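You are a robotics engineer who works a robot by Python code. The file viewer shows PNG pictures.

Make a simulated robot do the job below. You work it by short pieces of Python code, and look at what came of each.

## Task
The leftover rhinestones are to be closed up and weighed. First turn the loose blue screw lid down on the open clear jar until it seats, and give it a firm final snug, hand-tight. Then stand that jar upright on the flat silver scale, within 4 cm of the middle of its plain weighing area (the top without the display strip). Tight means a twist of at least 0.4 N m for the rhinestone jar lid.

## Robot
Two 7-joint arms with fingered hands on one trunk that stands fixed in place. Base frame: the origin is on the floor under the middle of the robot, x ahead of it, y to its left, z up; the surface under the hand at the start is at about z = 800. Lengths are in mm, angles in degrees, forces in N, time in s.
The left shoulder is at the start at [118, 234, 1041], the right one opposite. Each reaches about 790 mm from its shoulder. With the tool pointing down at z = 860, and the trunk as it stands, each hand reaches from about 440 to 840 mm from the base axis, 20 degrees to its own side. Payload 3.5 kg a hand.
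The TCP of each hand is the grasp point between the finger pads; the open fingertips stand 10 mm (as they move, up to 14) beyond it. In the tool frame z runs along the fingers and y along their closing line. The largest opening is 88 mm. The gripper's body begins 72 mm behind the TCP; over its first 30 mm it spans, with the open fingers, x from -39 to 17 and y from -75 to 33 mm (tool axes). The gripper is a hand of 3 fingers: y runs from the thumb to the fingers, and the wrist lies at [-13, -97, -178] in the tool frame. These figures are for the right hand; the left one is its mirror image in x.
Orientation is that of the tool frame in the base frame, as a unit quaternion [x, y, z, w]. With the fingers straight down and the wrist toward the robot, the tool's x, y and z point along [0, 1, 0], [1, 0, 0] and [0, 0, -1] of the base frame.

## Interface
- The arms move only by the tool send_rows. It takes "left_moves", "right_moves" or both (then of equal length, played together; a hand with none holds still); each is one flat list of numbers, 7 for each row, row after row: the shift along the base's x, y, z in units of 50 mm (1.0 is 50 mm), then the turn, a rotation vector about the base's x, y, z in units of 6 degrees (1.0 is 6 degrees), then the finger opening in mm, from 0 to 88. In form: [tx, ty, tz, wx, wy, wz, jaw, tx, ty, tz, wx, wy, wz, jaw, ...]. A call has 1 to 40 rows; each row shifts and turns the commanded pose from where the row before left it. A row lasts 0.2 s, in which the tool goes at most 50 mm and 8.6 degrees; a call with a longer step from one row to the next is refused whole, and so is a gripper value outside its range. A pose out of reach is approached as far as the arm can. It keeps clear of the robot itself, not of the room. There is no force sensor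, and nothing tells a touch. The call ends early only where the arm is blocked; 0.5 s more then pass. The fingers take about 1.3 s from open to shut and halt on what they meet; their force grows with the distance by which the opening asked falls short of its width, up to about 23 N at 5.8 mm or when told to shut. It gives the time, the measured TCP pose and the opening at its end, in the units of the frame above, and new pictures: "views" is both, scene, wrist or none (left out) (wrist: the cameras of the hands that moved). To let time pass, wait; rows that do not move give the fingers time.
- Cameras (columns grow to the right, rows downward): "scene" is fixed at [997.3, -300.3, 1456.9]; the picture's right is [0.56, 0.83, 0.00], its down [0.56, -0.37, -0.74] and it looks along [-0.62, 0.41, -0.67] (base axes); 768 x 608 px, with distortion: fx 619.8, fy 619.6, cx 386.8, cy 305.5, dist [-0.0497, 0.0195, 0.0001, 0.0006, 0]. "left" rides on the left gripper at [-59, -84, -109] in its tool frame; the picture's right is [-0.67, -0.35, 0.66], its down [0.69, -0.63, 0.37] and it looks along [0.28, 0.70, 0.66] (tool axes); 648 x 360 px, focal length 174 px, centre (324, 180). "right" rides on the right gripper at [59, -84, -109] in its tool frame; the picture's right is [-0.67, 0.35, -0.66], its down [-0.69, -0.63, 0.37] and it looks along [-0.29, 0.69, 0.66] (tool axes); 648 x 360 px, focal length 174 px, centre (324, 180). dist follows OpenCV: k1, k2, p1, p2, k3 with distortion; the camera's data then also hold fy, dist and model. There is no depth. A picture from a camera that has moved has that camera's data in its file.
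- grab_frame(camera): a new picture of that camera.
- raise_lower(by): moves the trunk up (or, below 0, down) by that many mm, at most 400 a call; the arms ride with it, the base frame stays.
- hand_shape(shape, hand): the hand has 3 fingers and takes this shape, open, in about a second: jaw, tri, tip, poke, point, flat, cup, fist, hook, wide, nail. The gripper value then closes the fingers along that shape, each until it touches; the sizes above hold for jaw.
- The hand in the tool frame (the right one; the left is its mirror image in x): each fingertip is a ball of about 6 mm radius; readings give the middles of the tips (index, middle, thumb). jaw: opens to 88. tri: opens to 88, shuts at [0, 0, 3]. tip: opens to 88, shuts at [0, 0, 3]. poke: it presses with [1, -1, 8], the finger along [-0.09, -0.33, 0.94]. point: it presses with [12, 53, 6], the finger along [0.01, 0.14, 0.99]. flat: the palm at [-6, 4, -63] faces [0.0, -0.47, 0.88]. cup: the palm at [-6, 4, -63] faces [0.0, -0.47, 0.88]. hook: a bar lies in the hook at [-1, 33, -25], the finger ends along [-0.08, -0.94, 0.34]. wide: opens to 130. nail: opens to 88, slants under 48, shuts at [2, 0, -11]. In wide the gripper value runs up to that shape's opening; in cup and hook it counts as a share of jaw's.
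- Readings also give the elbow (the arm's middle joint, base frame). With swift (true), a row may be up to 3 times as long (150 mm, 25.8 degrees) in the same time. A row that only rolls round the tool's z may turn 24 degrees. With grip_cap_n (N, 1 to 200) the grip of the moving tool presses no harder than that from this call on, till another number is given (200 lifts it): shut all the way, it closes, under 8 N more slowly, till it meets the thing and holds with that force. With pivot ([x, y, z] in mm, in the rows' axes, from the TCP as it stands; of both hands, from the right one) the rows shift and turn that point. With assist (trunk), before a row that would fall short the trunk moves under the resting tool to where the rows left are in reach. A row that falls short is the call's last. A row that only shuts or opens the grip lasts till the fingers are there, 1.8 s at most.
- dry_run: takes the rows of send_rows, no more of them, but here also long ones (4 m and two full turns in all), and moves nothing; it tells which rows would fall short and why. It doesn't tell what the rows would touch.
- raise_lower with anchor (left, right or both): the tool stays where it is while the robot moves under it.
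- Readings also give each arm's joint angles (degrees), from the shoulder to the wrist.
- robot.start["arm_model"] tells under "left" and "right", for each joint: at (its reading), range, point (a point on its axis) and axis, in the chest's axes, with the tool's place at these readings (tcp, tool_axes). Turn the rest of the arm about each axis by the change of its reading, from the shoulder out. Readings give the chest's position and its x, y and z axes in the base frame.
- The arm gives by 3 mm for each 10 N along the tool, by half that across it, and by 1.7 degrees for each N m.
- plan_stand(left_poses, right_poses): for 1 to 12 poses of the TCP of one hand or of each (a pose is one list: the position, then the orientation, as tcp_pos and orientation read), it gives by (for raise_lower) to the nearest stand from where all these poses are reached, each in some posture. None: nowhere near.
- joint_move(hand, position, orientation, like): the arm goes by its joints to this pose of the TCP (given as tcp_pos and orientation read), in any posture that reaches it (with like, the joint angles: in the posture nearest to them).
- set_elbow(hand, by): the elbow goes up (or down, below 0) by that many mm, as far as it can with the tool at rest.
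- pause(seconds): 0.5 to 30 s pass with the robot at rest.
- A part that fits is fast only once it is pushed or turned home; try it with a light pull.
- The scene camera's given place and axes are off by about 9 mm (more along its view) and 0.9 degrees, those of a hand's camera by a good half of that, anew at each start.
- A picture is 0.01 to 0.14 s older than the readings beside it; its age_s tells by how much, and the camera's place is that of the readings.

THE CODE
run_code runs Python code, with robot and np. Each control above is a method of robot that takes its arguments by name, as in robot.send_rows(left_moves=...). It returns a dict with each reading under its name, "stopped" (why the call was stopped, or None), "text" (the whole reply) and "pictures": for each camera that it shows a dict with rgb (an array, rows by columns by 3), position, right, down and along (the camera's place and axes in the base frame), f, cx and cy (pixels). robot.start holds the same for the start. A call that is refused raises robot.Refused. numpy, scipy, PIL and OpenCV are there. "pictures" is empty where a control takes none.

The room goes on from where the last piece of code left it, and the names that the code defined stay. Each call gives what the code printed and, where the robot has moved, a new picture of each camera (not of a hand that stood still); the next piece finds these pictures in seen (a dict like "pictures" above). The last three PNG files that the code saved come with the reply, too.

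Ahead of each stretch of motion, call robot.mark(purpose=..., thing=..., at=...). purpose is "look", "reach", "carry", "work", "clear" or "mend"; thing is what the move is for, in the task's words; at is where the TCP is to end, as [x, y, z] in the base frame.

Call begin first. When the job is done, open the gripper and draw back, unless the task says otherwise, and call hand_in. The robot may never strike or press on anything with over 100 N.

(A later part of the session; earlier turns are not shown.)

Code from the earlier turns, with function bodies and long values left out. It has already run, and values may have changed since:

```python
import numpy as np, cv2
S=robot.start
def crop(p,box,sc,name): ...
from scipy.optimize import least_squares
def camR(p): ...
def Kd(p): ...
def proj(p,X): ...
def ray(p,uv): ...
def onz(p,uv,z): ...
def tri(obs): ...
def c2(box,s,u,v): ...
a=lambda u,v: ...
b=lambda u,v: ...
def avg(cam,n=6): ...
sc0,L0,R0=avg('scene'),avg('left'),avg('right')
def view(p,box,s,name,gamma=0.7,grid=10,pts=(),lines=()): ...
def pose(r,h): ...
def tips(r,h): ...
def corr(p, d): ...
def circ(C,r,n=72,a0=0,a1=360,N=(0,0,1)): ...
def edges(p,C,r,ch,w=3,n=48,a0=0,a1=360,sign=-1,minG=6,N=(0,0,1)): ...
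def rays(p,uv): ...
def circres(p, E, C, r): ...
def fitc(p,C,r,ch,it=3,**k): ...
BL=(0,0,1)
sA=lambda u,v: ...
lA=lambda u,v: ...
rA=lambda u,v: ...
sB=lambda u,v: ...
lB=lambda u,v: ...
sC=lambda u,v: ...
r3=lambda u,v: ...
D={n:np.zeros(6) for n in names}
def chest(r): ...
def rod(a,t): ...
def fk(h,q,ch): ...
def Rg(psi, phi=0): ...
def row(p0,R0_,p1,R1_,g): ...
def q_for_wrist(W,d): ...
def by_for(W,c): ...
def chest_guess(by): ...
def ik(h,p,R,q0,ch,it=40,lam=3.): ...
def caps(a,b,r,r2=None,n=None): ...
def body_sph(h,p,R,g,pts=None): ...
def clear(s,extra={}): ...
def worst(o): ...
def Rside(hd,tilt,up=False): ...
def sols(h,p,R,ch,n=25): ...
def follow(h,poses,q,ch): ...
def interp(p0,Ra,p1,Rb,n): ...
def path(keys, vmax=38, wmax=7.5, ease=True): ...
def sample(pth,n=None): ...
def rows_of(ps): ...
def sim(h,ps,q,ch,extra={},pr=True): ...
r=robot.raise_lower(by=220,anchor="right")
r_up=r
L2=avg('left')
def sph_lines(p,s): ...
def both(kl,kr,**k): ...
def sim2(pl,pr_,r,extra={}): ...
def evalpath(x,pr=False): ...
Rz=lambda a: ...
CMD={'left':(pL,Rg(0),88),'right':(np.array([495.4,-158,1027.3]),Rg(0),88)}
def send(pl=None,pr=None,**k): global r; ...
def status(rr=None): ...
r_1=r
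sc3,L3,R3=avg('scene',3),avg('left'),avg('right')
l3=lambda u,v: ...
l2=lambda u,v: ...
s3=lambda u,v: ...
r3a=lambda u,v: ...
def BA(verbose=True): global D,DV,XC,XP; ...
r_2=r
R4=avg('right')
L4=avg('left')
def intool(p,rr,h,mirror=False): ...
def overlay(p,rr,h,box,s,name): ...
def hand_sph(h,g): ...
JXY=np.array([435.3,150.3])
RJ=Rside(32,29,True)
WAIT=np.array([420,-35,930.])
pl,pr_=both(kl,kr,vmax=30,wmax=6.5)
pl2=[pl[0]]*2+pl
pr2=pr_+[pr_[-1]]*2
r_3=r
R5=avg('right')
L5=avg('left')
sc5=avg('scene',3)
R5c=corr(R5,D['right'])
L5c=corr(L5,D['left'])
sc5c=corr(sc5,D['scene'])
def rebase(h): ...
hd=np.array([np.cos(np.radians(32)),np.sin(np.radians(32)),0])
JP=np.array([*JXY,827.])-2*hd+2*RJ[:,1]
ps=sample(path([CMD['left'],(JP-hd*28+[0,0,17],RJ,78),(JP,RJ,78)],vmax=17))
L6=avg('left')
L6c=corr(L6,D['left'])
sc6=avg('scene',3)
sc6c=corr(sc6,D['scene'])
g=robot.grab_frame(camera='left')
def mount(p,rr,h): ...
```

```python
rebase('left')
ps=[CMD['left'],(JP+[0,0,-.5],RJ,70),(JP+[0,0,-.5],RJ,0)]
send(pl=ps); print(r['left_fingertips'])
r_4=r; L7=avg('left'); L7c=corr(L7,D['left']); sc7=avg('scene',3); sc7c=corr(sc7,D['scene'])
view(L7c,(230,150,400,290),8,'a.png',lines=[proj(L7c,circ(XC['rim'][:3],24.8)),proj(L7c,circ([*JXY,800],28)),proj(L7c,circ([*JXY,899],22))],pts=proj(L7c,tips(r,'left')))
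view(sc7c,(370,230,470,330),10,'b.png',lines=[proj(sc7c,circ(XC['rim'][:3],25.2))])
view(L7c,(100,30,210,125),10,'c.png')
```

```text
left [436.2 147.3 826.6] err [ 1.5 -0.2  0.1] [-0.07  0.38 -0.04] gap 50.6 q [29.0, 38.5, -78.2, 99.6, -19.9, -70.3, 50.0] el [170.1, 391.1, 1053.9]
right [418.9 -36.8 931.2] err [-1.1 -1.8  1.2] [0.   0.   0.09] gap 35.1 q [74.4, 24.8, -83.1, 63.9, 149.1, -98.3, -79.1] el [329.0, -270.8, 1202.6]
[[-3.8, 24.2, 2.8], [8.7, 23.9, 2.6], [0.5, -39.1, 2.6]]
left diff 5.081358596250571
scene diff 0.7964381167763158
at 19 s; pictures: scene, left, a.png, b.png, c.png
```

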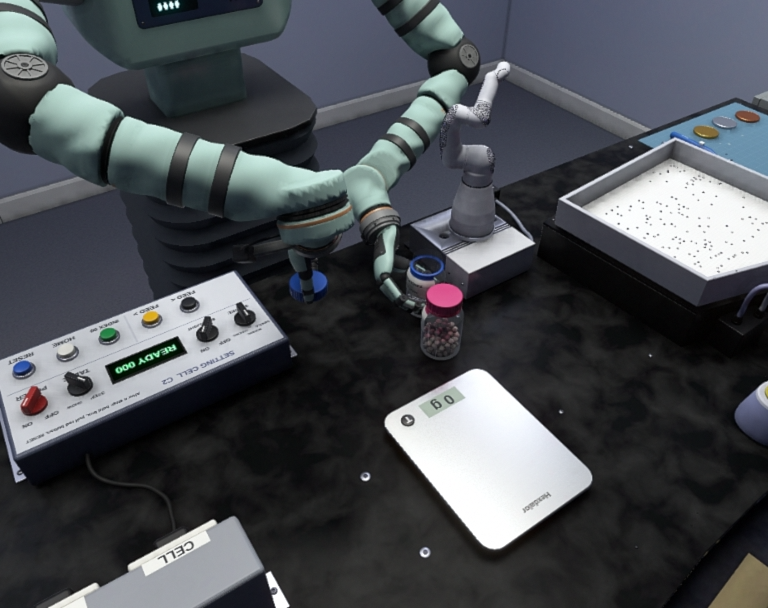

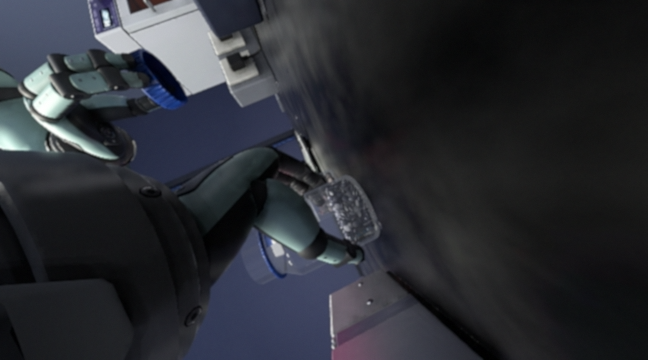

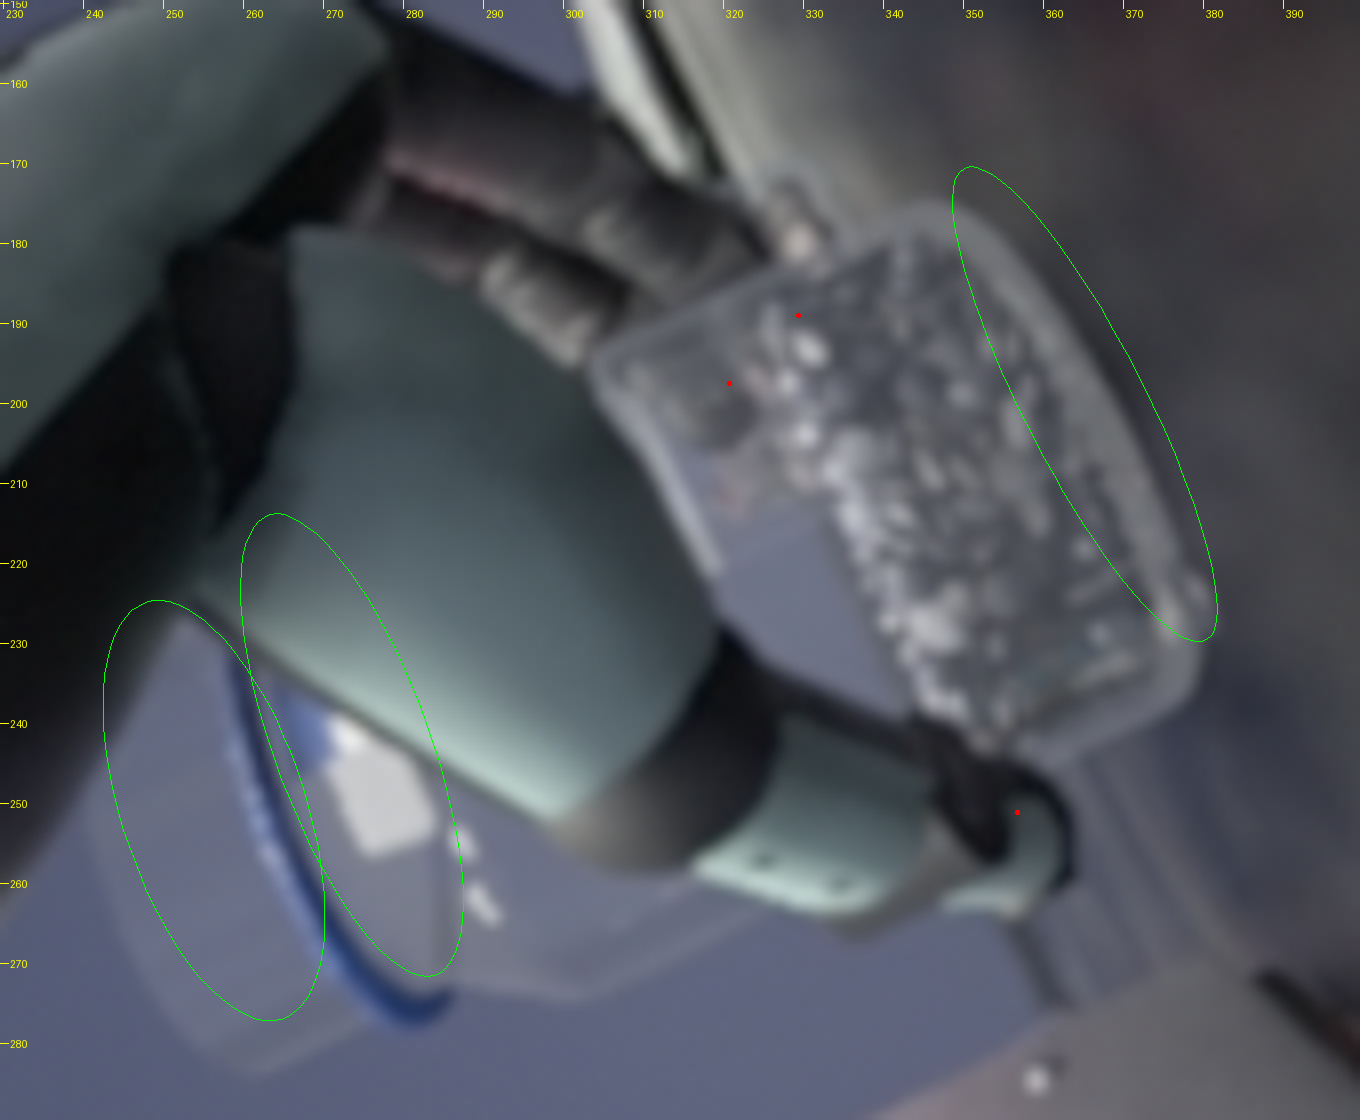

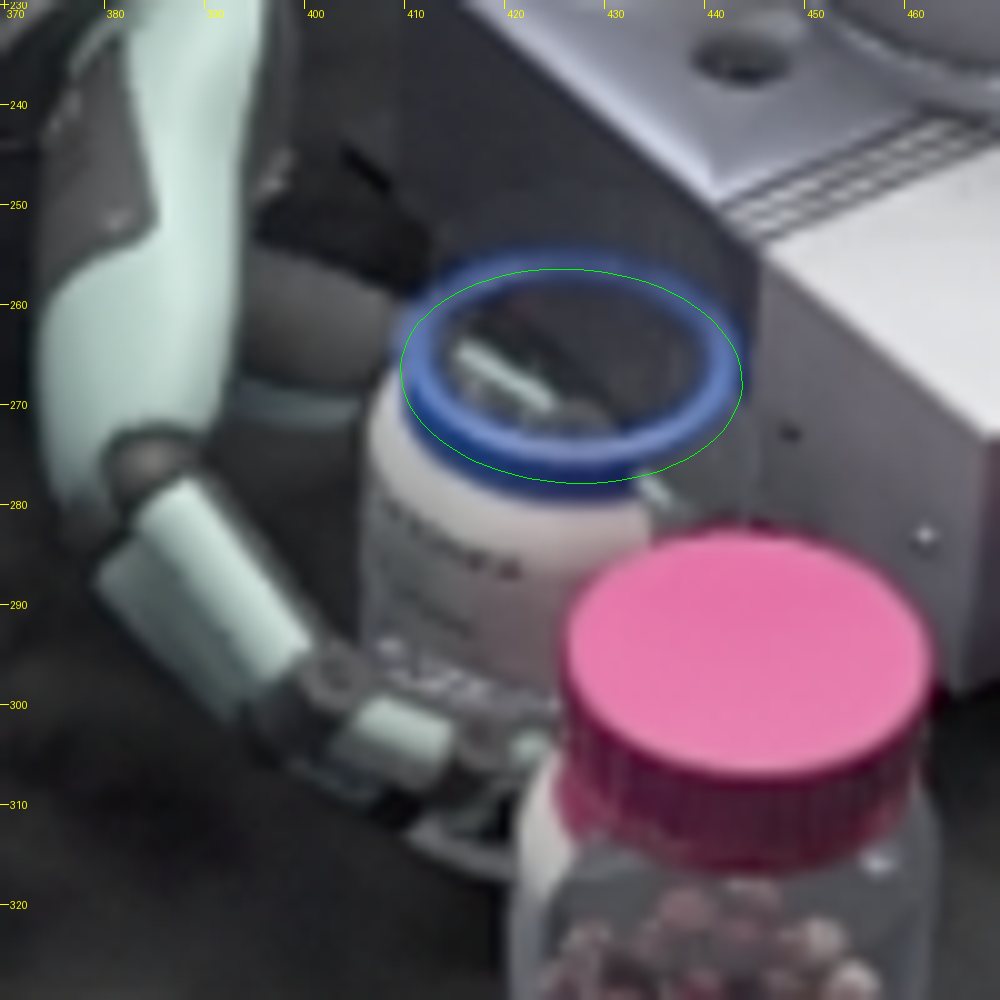

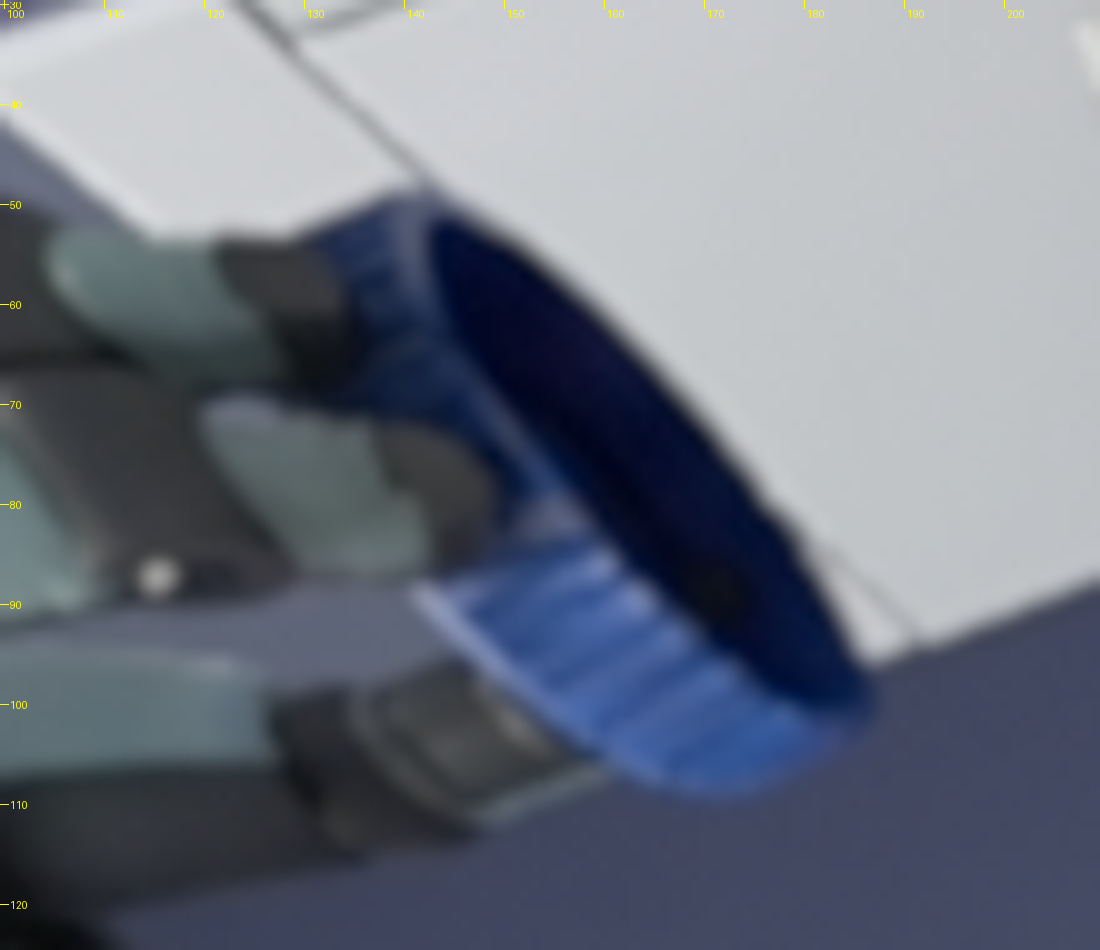

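```python
JT=RJ.T@(2*hd)+np.array([0,-7.,0])   # jar axis in the left tool frame
W=np.array([422.,22.]); RW=Rside(20,29,True)
pW=np.array([*W,826.])-RW@JT; print(pW)
Rm=Rside(27,29,True)
kl=[CMD['left'],(JP+[-2,-8,10],RJ,0),((JP+pW)/2+[0,0,14],Rm,0),(pW+[0,6,8],RW,0),(pW,RW,0)]
ps=sample(path(kl,vmax=20))
sr=body_sph('right',*pose(r,'right'),50,fk('right',r['right_joint angles'],chest(r))[2]); sr=np.vstack([sr,[[421,-38,923,26]]])
sim('left',ps,np.array(r['left_joint angles']),chest(r),{'right':sr})
print(min(clear(body_sph('left',p_,R_,56),{'right':sr})['right'] for p_,R_,_ in ps))
d=robot.dry_run(left_moves=rows_of(ps))['text']; print(d)
if d.startswith('every'):
    robot.mark(purpose="carry",thing="open clear jar",at=pW.round(1).tolist())
    send(pl=ps); print(r['left_fingertips'],r['right_fingertips'])
    r_5=r; L8=avg('left'); R8=avg('right'); sc8=avg('scene',4); L8c,R8c,sc8c=corr(L8,D['left']),corr(R8,D['right']),corr(sc8,D['scene'])
    view(L8c,(180,140,400,300),6,'a.png',lines=[proj(L8c,circ([*W,883.7],25)),proj(L8c,circ([*W,800],26))])
    view(sc8c,(270,245,390,360),10,'b.png',lines=[proj(sc8c,circ([*W,883.7],25))])
    view(R8c,(250,160,420,300),8,'c.png',lines=[proj(R8c,circ([*W,883.7],25))])
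```

```text
[422.515  14.738 826.   ]
[435. 148. 826.] [ 29.  38. -78.  99. -20. -70.  50.] True [ 168.  392. 1051.] ('table', 15)
[433. 142. 835.] [ 29.  38. -78. 101. -19. -71.  49.] True [ 169.  392. 1051.] ('table', 24)
[431. 124. 839.] [ 30.  37. -78. 101. -18. -72.  47.] True [ 173.  384. 1048.] ('table', 28)
[430. 106. 840.] [ 31.  34. -79. 100. -18. -72.  46.] True [ 177.  374. 1045.] ('table', 29)
[429.  87. 840.] [ 31.  32. -80.  99. -17. -72.  45.] True [ 182.  363. 1042.] ('table', 29)
[427.  68. 840.] [ 32.  30. -80.  98. -17. -72.  44.] True [ 186.  352. 1039.] ('table', 29)
[425.  49. 839.] [ 33.  28. -81.  97. -18. -71.  44.] True [ 190.  341. 1037.] ('table', 28)
[423.  31. 837.] [ 34.  26. -83.  95. -18. -70.  43.] True [ 195.  330. 1036.] ('table', 25)
[423.  18. 832.] [ 35.  24. -83.  93. -19. -68.  43.] True [ 198.  321. 1034.] ('table', 20)
[423.  15. 826.] [ 35.  23. -84.  91. -20. -68.  44.] True [ 197.  316. 1032.] ('table', 15)
27.06722601770891
every row is in reach
left fingertips at the last pose, as now bent (base frame): [[433.0, -8.0, 821.0], [439.0, -6.0, 833.0], [413.0, 52.0, 825.0]]
left [425.5  14.8 826.2] err [3.  0.1 0.2] [-0.22 -0.09 -0.08] gap 50.1 q [34.6, 23.5, -83.7, 91.9, -19.9, -67.9, 44.1] el [197.8, 318.0, 1029.9]
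right [419.  -37.3 931.2] err [-1.  -2.3  1.2] [ 0.16 -0.04  0.09] gap 35.5 q [74.4, 24.8, -83.1, 64.0, 149.1, -98.3, -79.0] el [329.0, -270.8, 1202.6]
[[-3.8, 24.2, 2.8], [9.5, 24.5, 3.8], [1.1, -39.1, 3.4]] [[5.4, 24.1, 2.8], [-9.0, 24.9, 2.7], [0.6, -30.2, 3.0]]
left diff 3.142336819844536
right diff 7.412005601280293
scene diff 0.7978073030884503
at 22 s; pictures: scene, left, a.png, b.png, c.png
```

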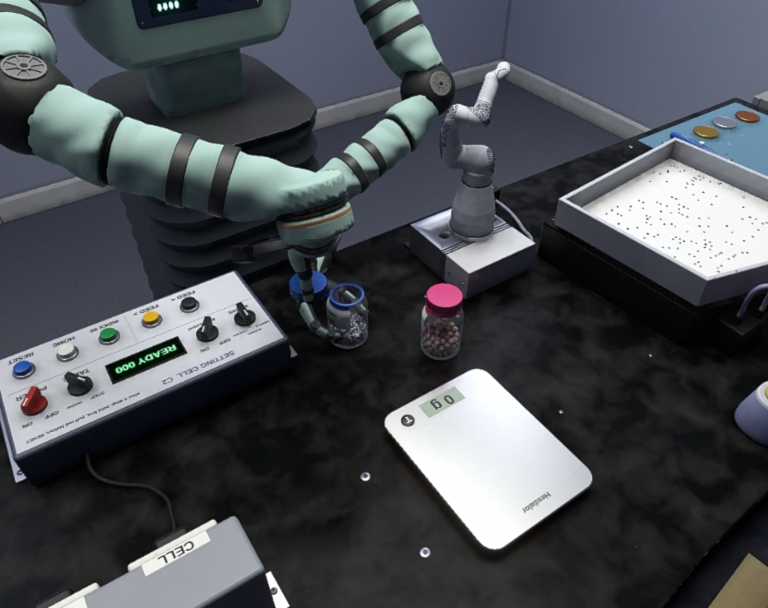

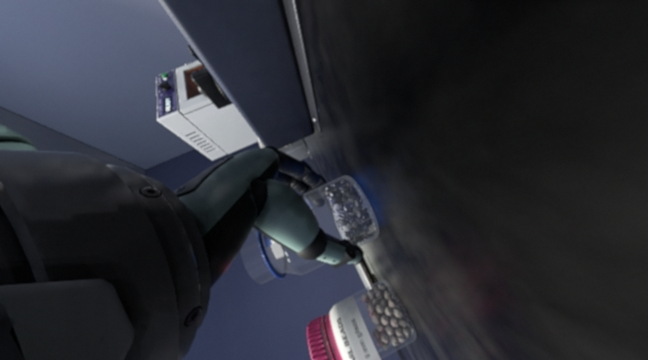

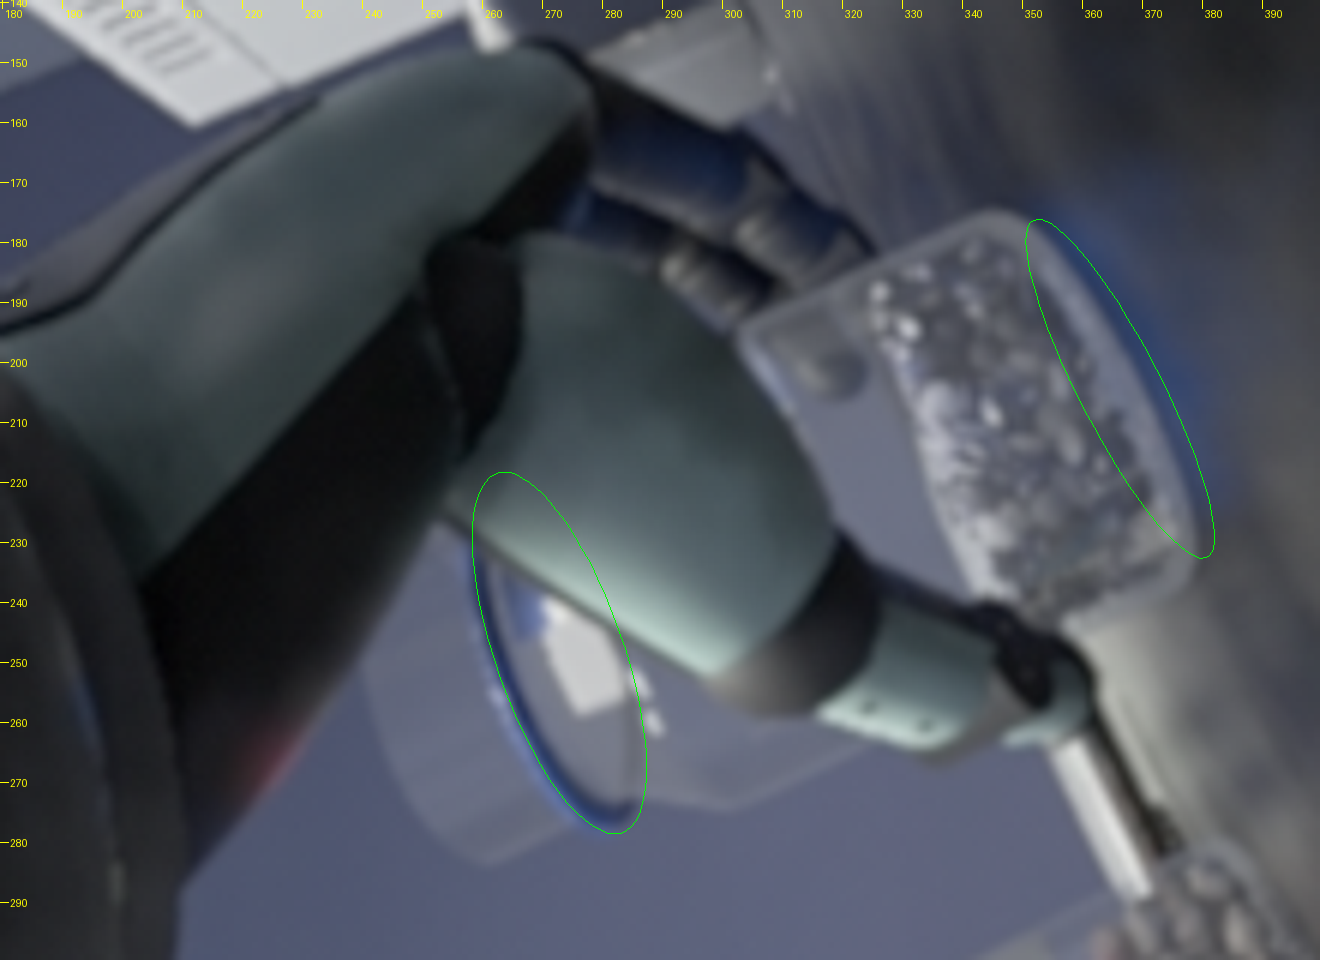

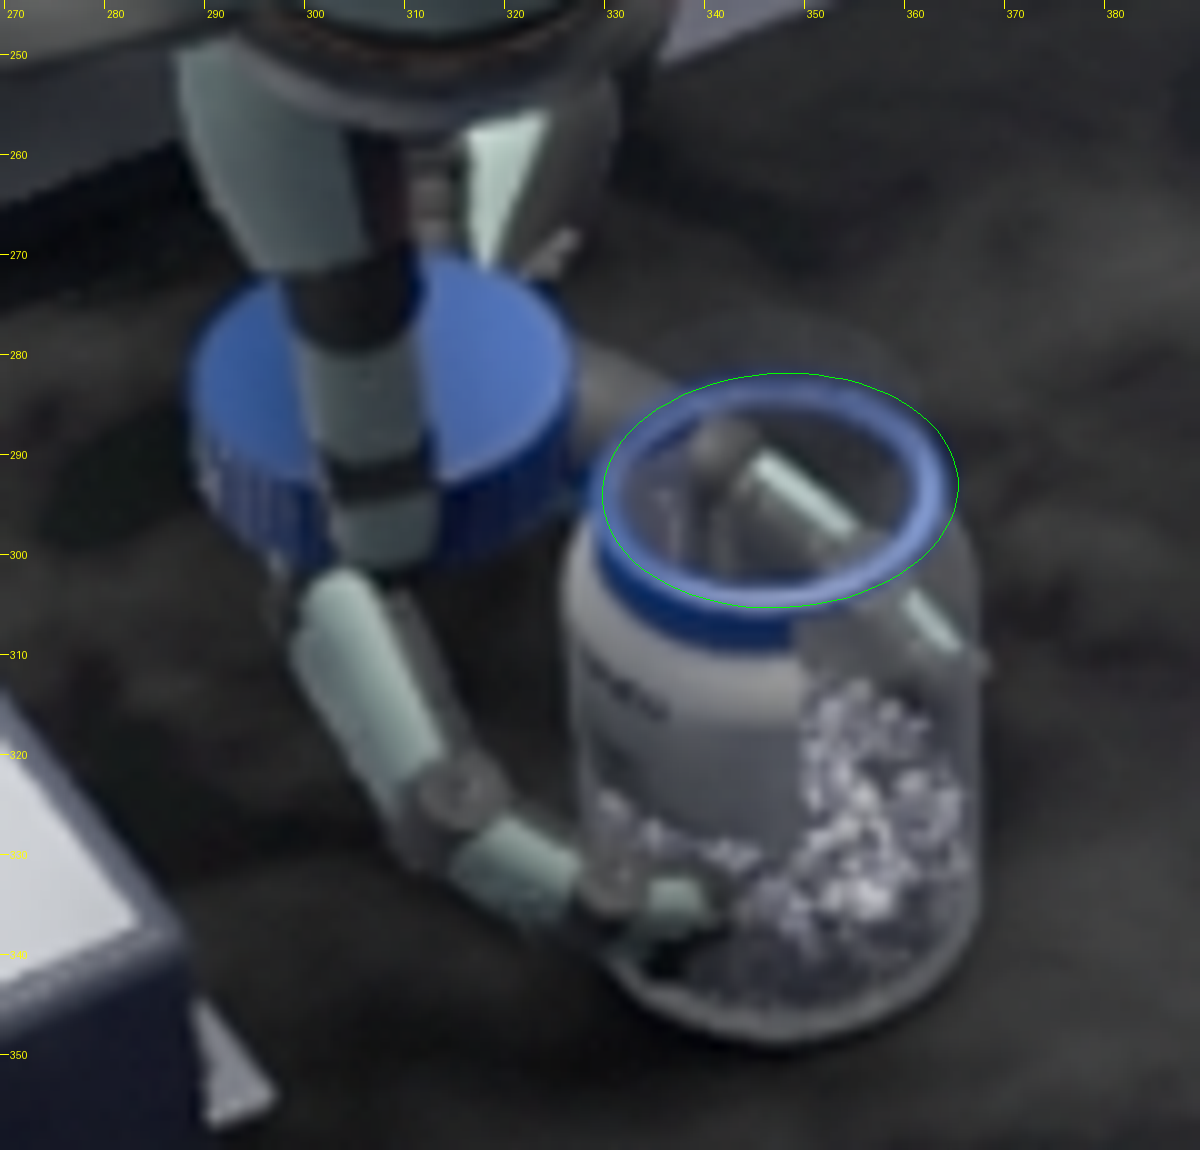

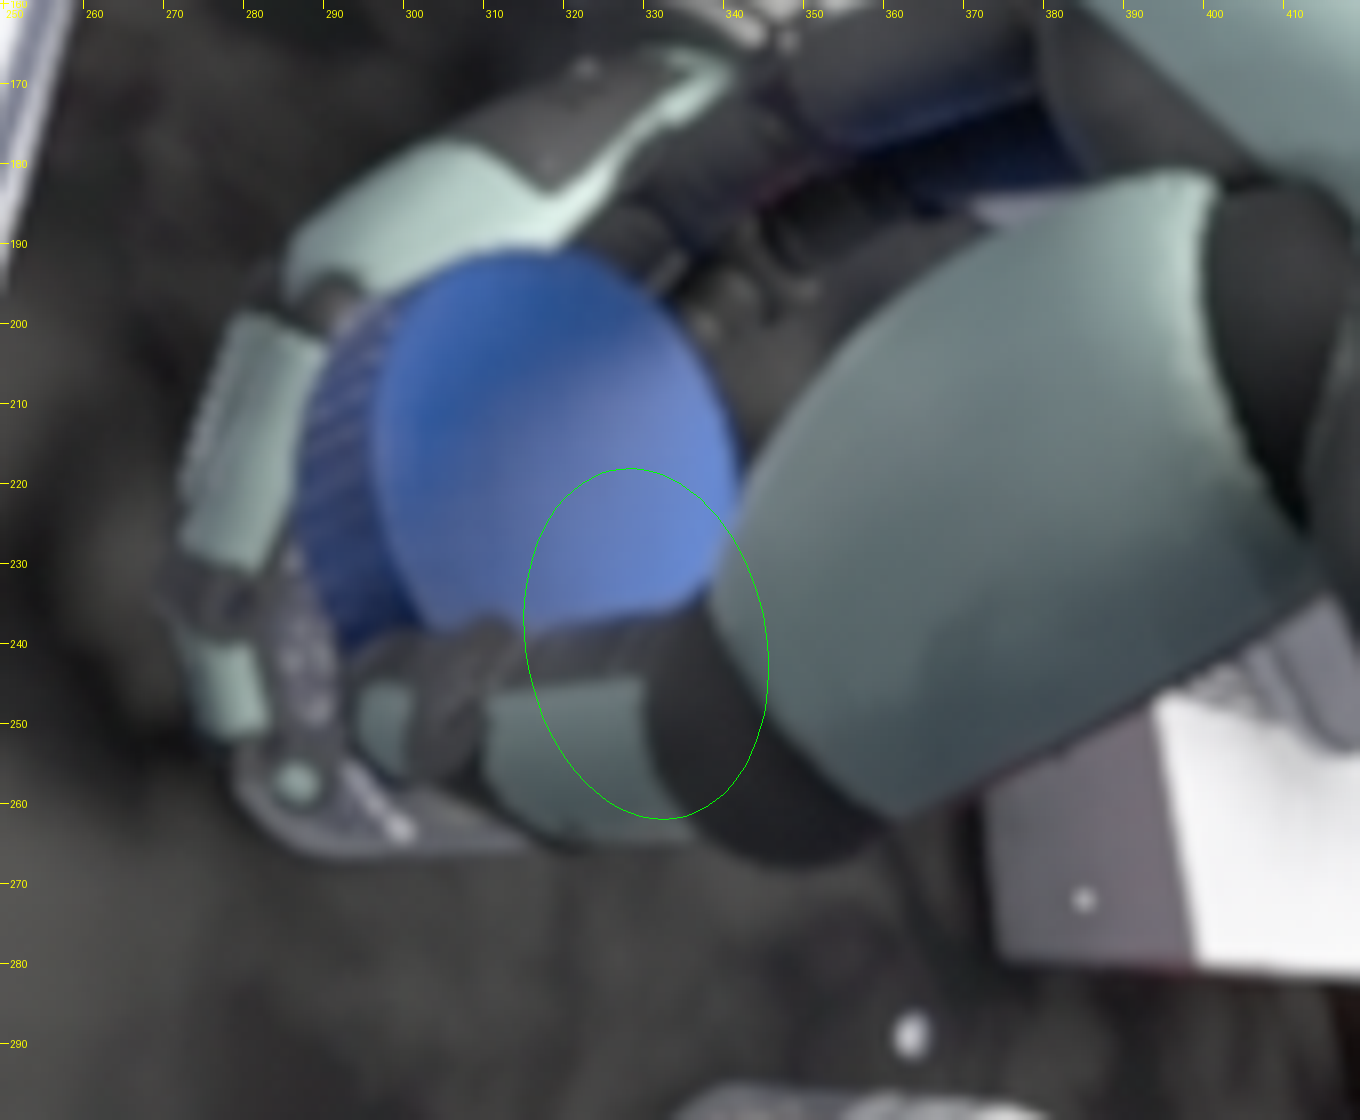

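```python
def circres3(p,Ed,C,r_,N):
    N=np.array(N,float)/np.linalg.norm(N); t=np.linspace(0,360,241); P=proj(p,circ(C,r_,241,N=N)); 
    i=np.linalg.norm(Ed[:,None]-P[None,:-1],axis=2).argmin(1); T=P[i+1]-P[i-1-(i==0)]; T/=np.linalg.norm(T,axis=1)[:,None]; e=Ed-P[i]
    return e[:,0]*T[:,1]-e[:,1]*T[:,0]
MNT={'right':np.array([59,-84,-109.]),'left':np.array([-59,-84,-109.])}
Rt=intool(R0,S,'right'); 
def toolcam(p,h='right'):
    q=dict(p); t_=intool(R0,S,'right') if h=='right' else intool(L0,S,'left')
    for k in('right','down','along'): q[k]=t_[k]
    q['position']=MNT[h]; return corr(q,D[h])
def blue(p):
    x=np.asarray(p['rgb'],float); return (x[...,2]-.5*(x[...,0]+x[...,1]))/(x.sum(2)+30)*300
ims=[]
for i,p in enumerate((R4,R5,R8)):
    q=toolcam(p); view(q,(275,178,355,255),14,'abc'[i]+'.png',gamma=.6,lines=[proj(q,circ([-1,-3,-1],24.8)),proj(q,circ([-1,-3,15],25.5))])
```

```text
at 22 s; pictures: a.png, b.png, c.png
```

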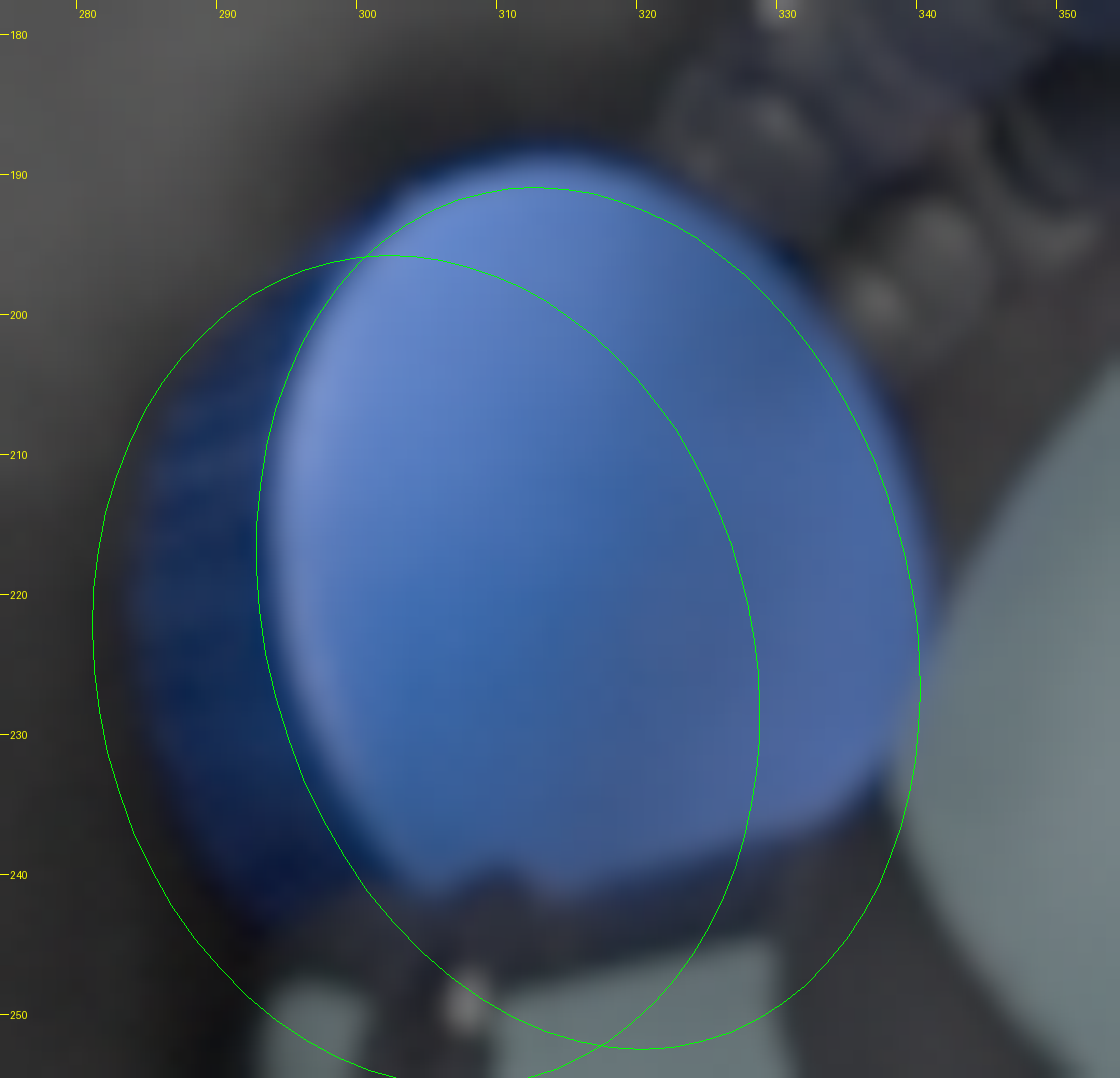

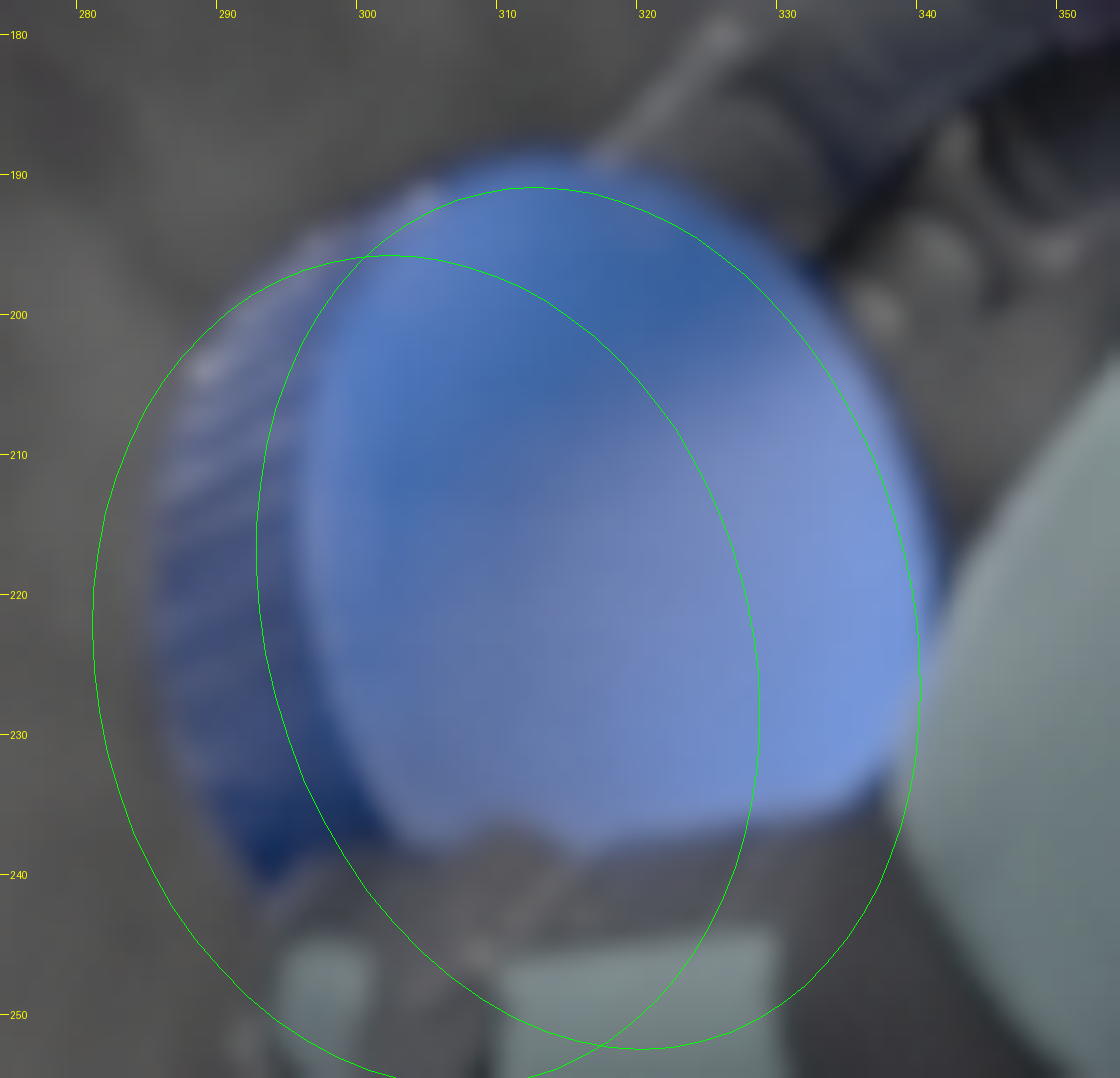

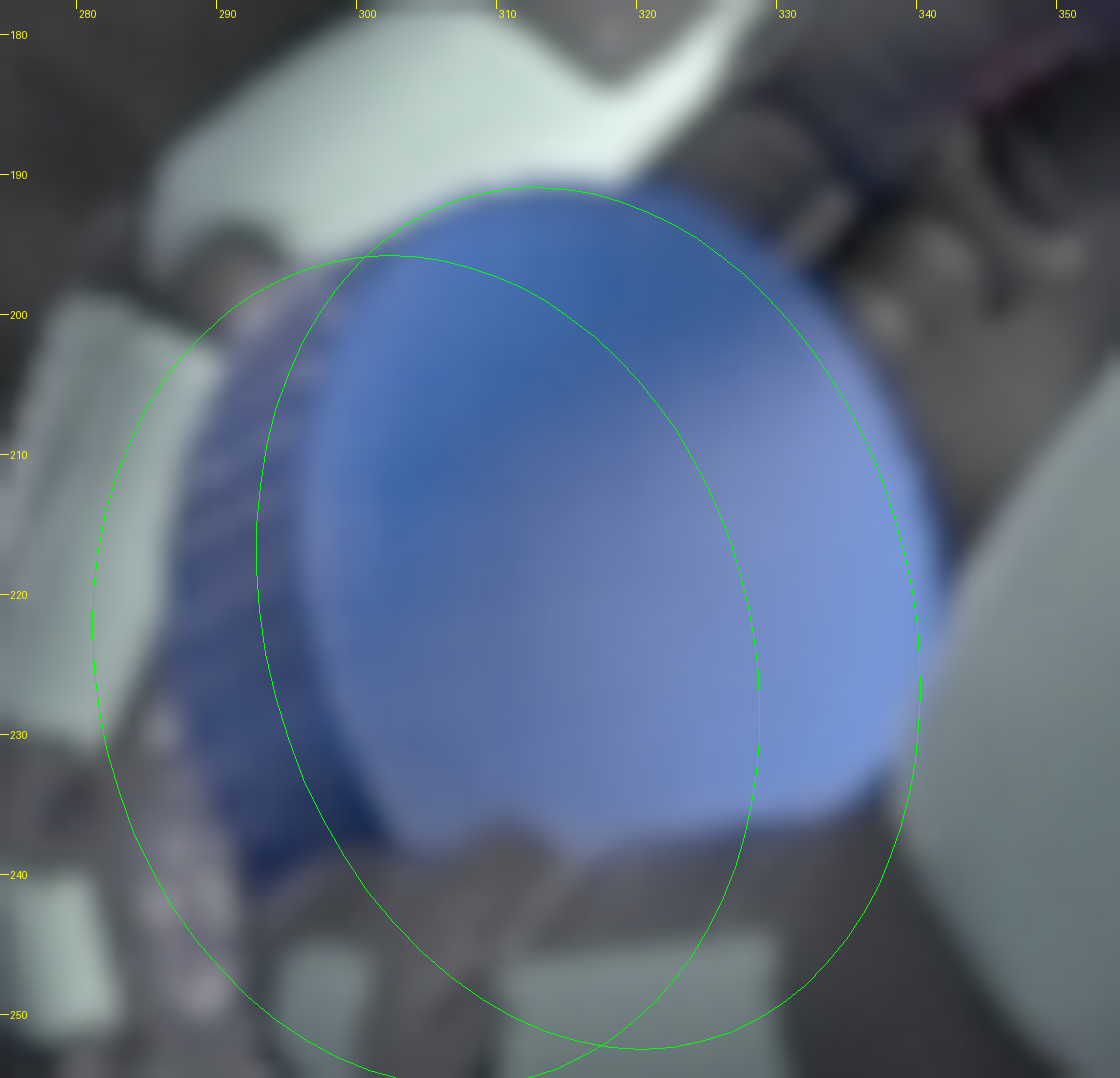

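```python
def edges3(p,C,r_,N,ch,arcs,w=2.5,sign=-1,minG=4,step=6):
    out=[edges(p,C,r_,ch,w=w,n=max(2,int((a1-a0)/step)),a0=a0,a1=a1,sign=sign,minG=minG,N=N) for a0,a1 in arcs]
    return np.vstack([o for o in out if len(o)])
R5c=corr(R5,D['right']); sc5c=corr(sc5,D['scene']); L7c=corr(L7,D['left']); L6c=corr(L6,D['left'])
Pr,Rr_=pose(r_3,'right'); C=Pr+Rr_@np.array([-2,-1,-2.]); N=np.array([0,0,1.])
def angs(p,C,r_,N=(0,0,1)): return [tuple(proj(p,circ(C,r_,1,a_,a_,N))[0].round()) for a_ in range(0,360,30)]
print(np.array(angs(R5c,C,24.8)).tolist()); print(np.array(angs(sc5c,C,24.8)).tolist()); print(np.array(angs(L7c,C-[0,0,16],25.5)).tolist())
```

```text
[[320.0, 249.0], [332.0, 247.0], [340.0, 237.0], [342.0, 224.0], [339.0, 210.0], [332.0, 198.0], [322.0, 191.0], [311.0, 190.0], [301.0, 196.0], [296.0, 210.0], [298.0, 227.0], [307.0, 242.0]]
[[317.0, 291.0], [324.0, 286.0], [327.0, 280.0], [324.0, 274.0], [318.0, 270.0], [309.0, 269.0], [299.0, 271.0], [292.0, 275.0], [289.0, 281.0], [291.0, 288.0], [298.0, 292.0], [307.0, 293.0]]
[[190.0, 93.0], [190.0, 100.0], [185.0, 101.0], [176.0, 94.0], [162.0, 81.0], [149.0, 64.0], [142.0, 49.0], [143.0, 41.0], [151.0, 44.0], [163.0, 54.0], [175.0, 68.0], [184.0, 81.0]]
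at 22 s; pictures: none, as the robot has not moved
```

```python
LUM=(.3,.3,.4)
def fitlid(obs,C,N,rt=24.8,rb=25.3,H=16.,free=False,it=3):
    C=np.array(C,float); N=np.array(N,float)
    for k in range(it):
        Es=[edges3(p,C-N*H*bt,rb if bt else rt,N,ch,arcs,w=w0 if k==0 else 2,sign=sg) for p,bt,ch,arcs,sg,w0 in obs]
        def f(x):
            n=np.array([x[3],x[4],1]); n/=np.linalg.norm(n); o=[]
            for i,((p,bt,*_),e) in enumerate(zip(obs,Es)):
                q=dict(p); q['position']=p['position']+x[5+3*i:8+3*i]
                o+=[circres3(q,e,x[:3]-n*H*bt,rb if bt else rt,n)/.3/np.sqrt(len(e)/6),x[5+3*i:8+3*i]/1.]
            return np.concatenate(o)
        s=least_squares(f,np.r_[C,N[:2]/N[2],np.zeros(3*len(obs))],loss='soft_l1',diff_step=None,x_scale=[1,1,1,.02,.02]+[1]*3*len(obs))
        C=s.x[:3]; N=np.array([s.x[3],s.x[4],1]); N/=np.linalg.norm(N)
    sd=np.sqrt(np.diag(np.linalg.inv(s.jac.T@s.jac)))
    print('C',C.round(2),'tilt deg',np.degrees(N[:2]).round(2),'sd',sd[:3].round(2),np.degrees(sd[3:5]).round(2),'cam',s.x[5:].round(1),'cost',round(s.cost,2),[len(e) for e in Es]); return C,N,Es
obs=[(R5c,0,BL,[(95,215),(245,318)],-1,3),(sc5c,0,BL,[(0,135),(205,300)],-1,3),(L7c,1,LUM,[(235,355)],1,6)]
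Cl,Nl,Es=fitlid(obs,C,N)
print('tool',Rr_.T@(Cl-Pr),np.degrees(Rr_.T@Nl)[:2])
ov=lambda p:[proj(p,circ(Cl,24.8,N=Nl)),proj(p,circ(Cl-16*Nl,25.3,N=Nl))]
view(R5c,(275,178,355,255),12,'a.png',gamma=.6,lines=ov(R5c),pts=Es[0]); view(sc5c,(280,260,340,310),18,'b.png',lines=ov(sc5c),pts=Es[1]); view(L7c,(110,35,200,120),11,'c.png',lines=ov(L7c),pts=Es[2])
fitlid(obs[:2],Cl,Nl); fitlid(obs[:1],Cl,Nl); fitlid(obs[1:2],Cl,Nl);
```

```text
Traceback (most recent call last):
  File "code36", line 18, in <module>
    Cl,Nl,Es=fitlid(obs,C,N)
             ~~~~~~^^^^^^^^^
  File "code36", line 6, in fitlid
    Es=[edges3(p,C-N*H*bt,rb if bt else rt,N,ch,arcs,w=w0 if k==0 else 2,sign=sg) for p,bt,ch,arcs,sg,w0 in obs]
        ~~~~~~^^^^^^^^^^^^^^^^^^^^^^^^^^^^^^^^^^^^^^^^^^^^^^^^^^^^^^^^^^^^^^^^^^^
  File "code35", line 4, in edges3
    return np.vstack([o for o in out if len(o)])
           ~~~~~~~~~^^^^^^^^^^^^^^^^^^^^^^^^^^^^
ValueError: need at least one array to concatenate
at 22 s; pictures: none, as the robot has not moved
```

```python
for p,bt,chn,arcs,sg,w0 in obs:
    print([len(edges(p,C-N*16*bt,25,chn,w=w0,n=15,a0=a0,a1=a1,sign=sg,minG=4)) for a0,a1 in arcs])
Cl,Nl=C,N
ov=lambda p:[proj(p,circ(Cl,24.8,N=Nl)),proj(p,circ(Cl-16*Nl,25.3,N=Nl))]
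view(sc5c,(280,260,340,310),18,'b.png',lines=ov(sc5c)); view(L7c,(110,35,200,120),11,'c.png',lines=ov(L7c)); view(L6c,(110,35,200,120),11,'a.png',lines=ov(L6c))
```

```text
[15, 15]
[15, 15]
[7]
at 22 s; pictures: b.png, c.png, a.png
```

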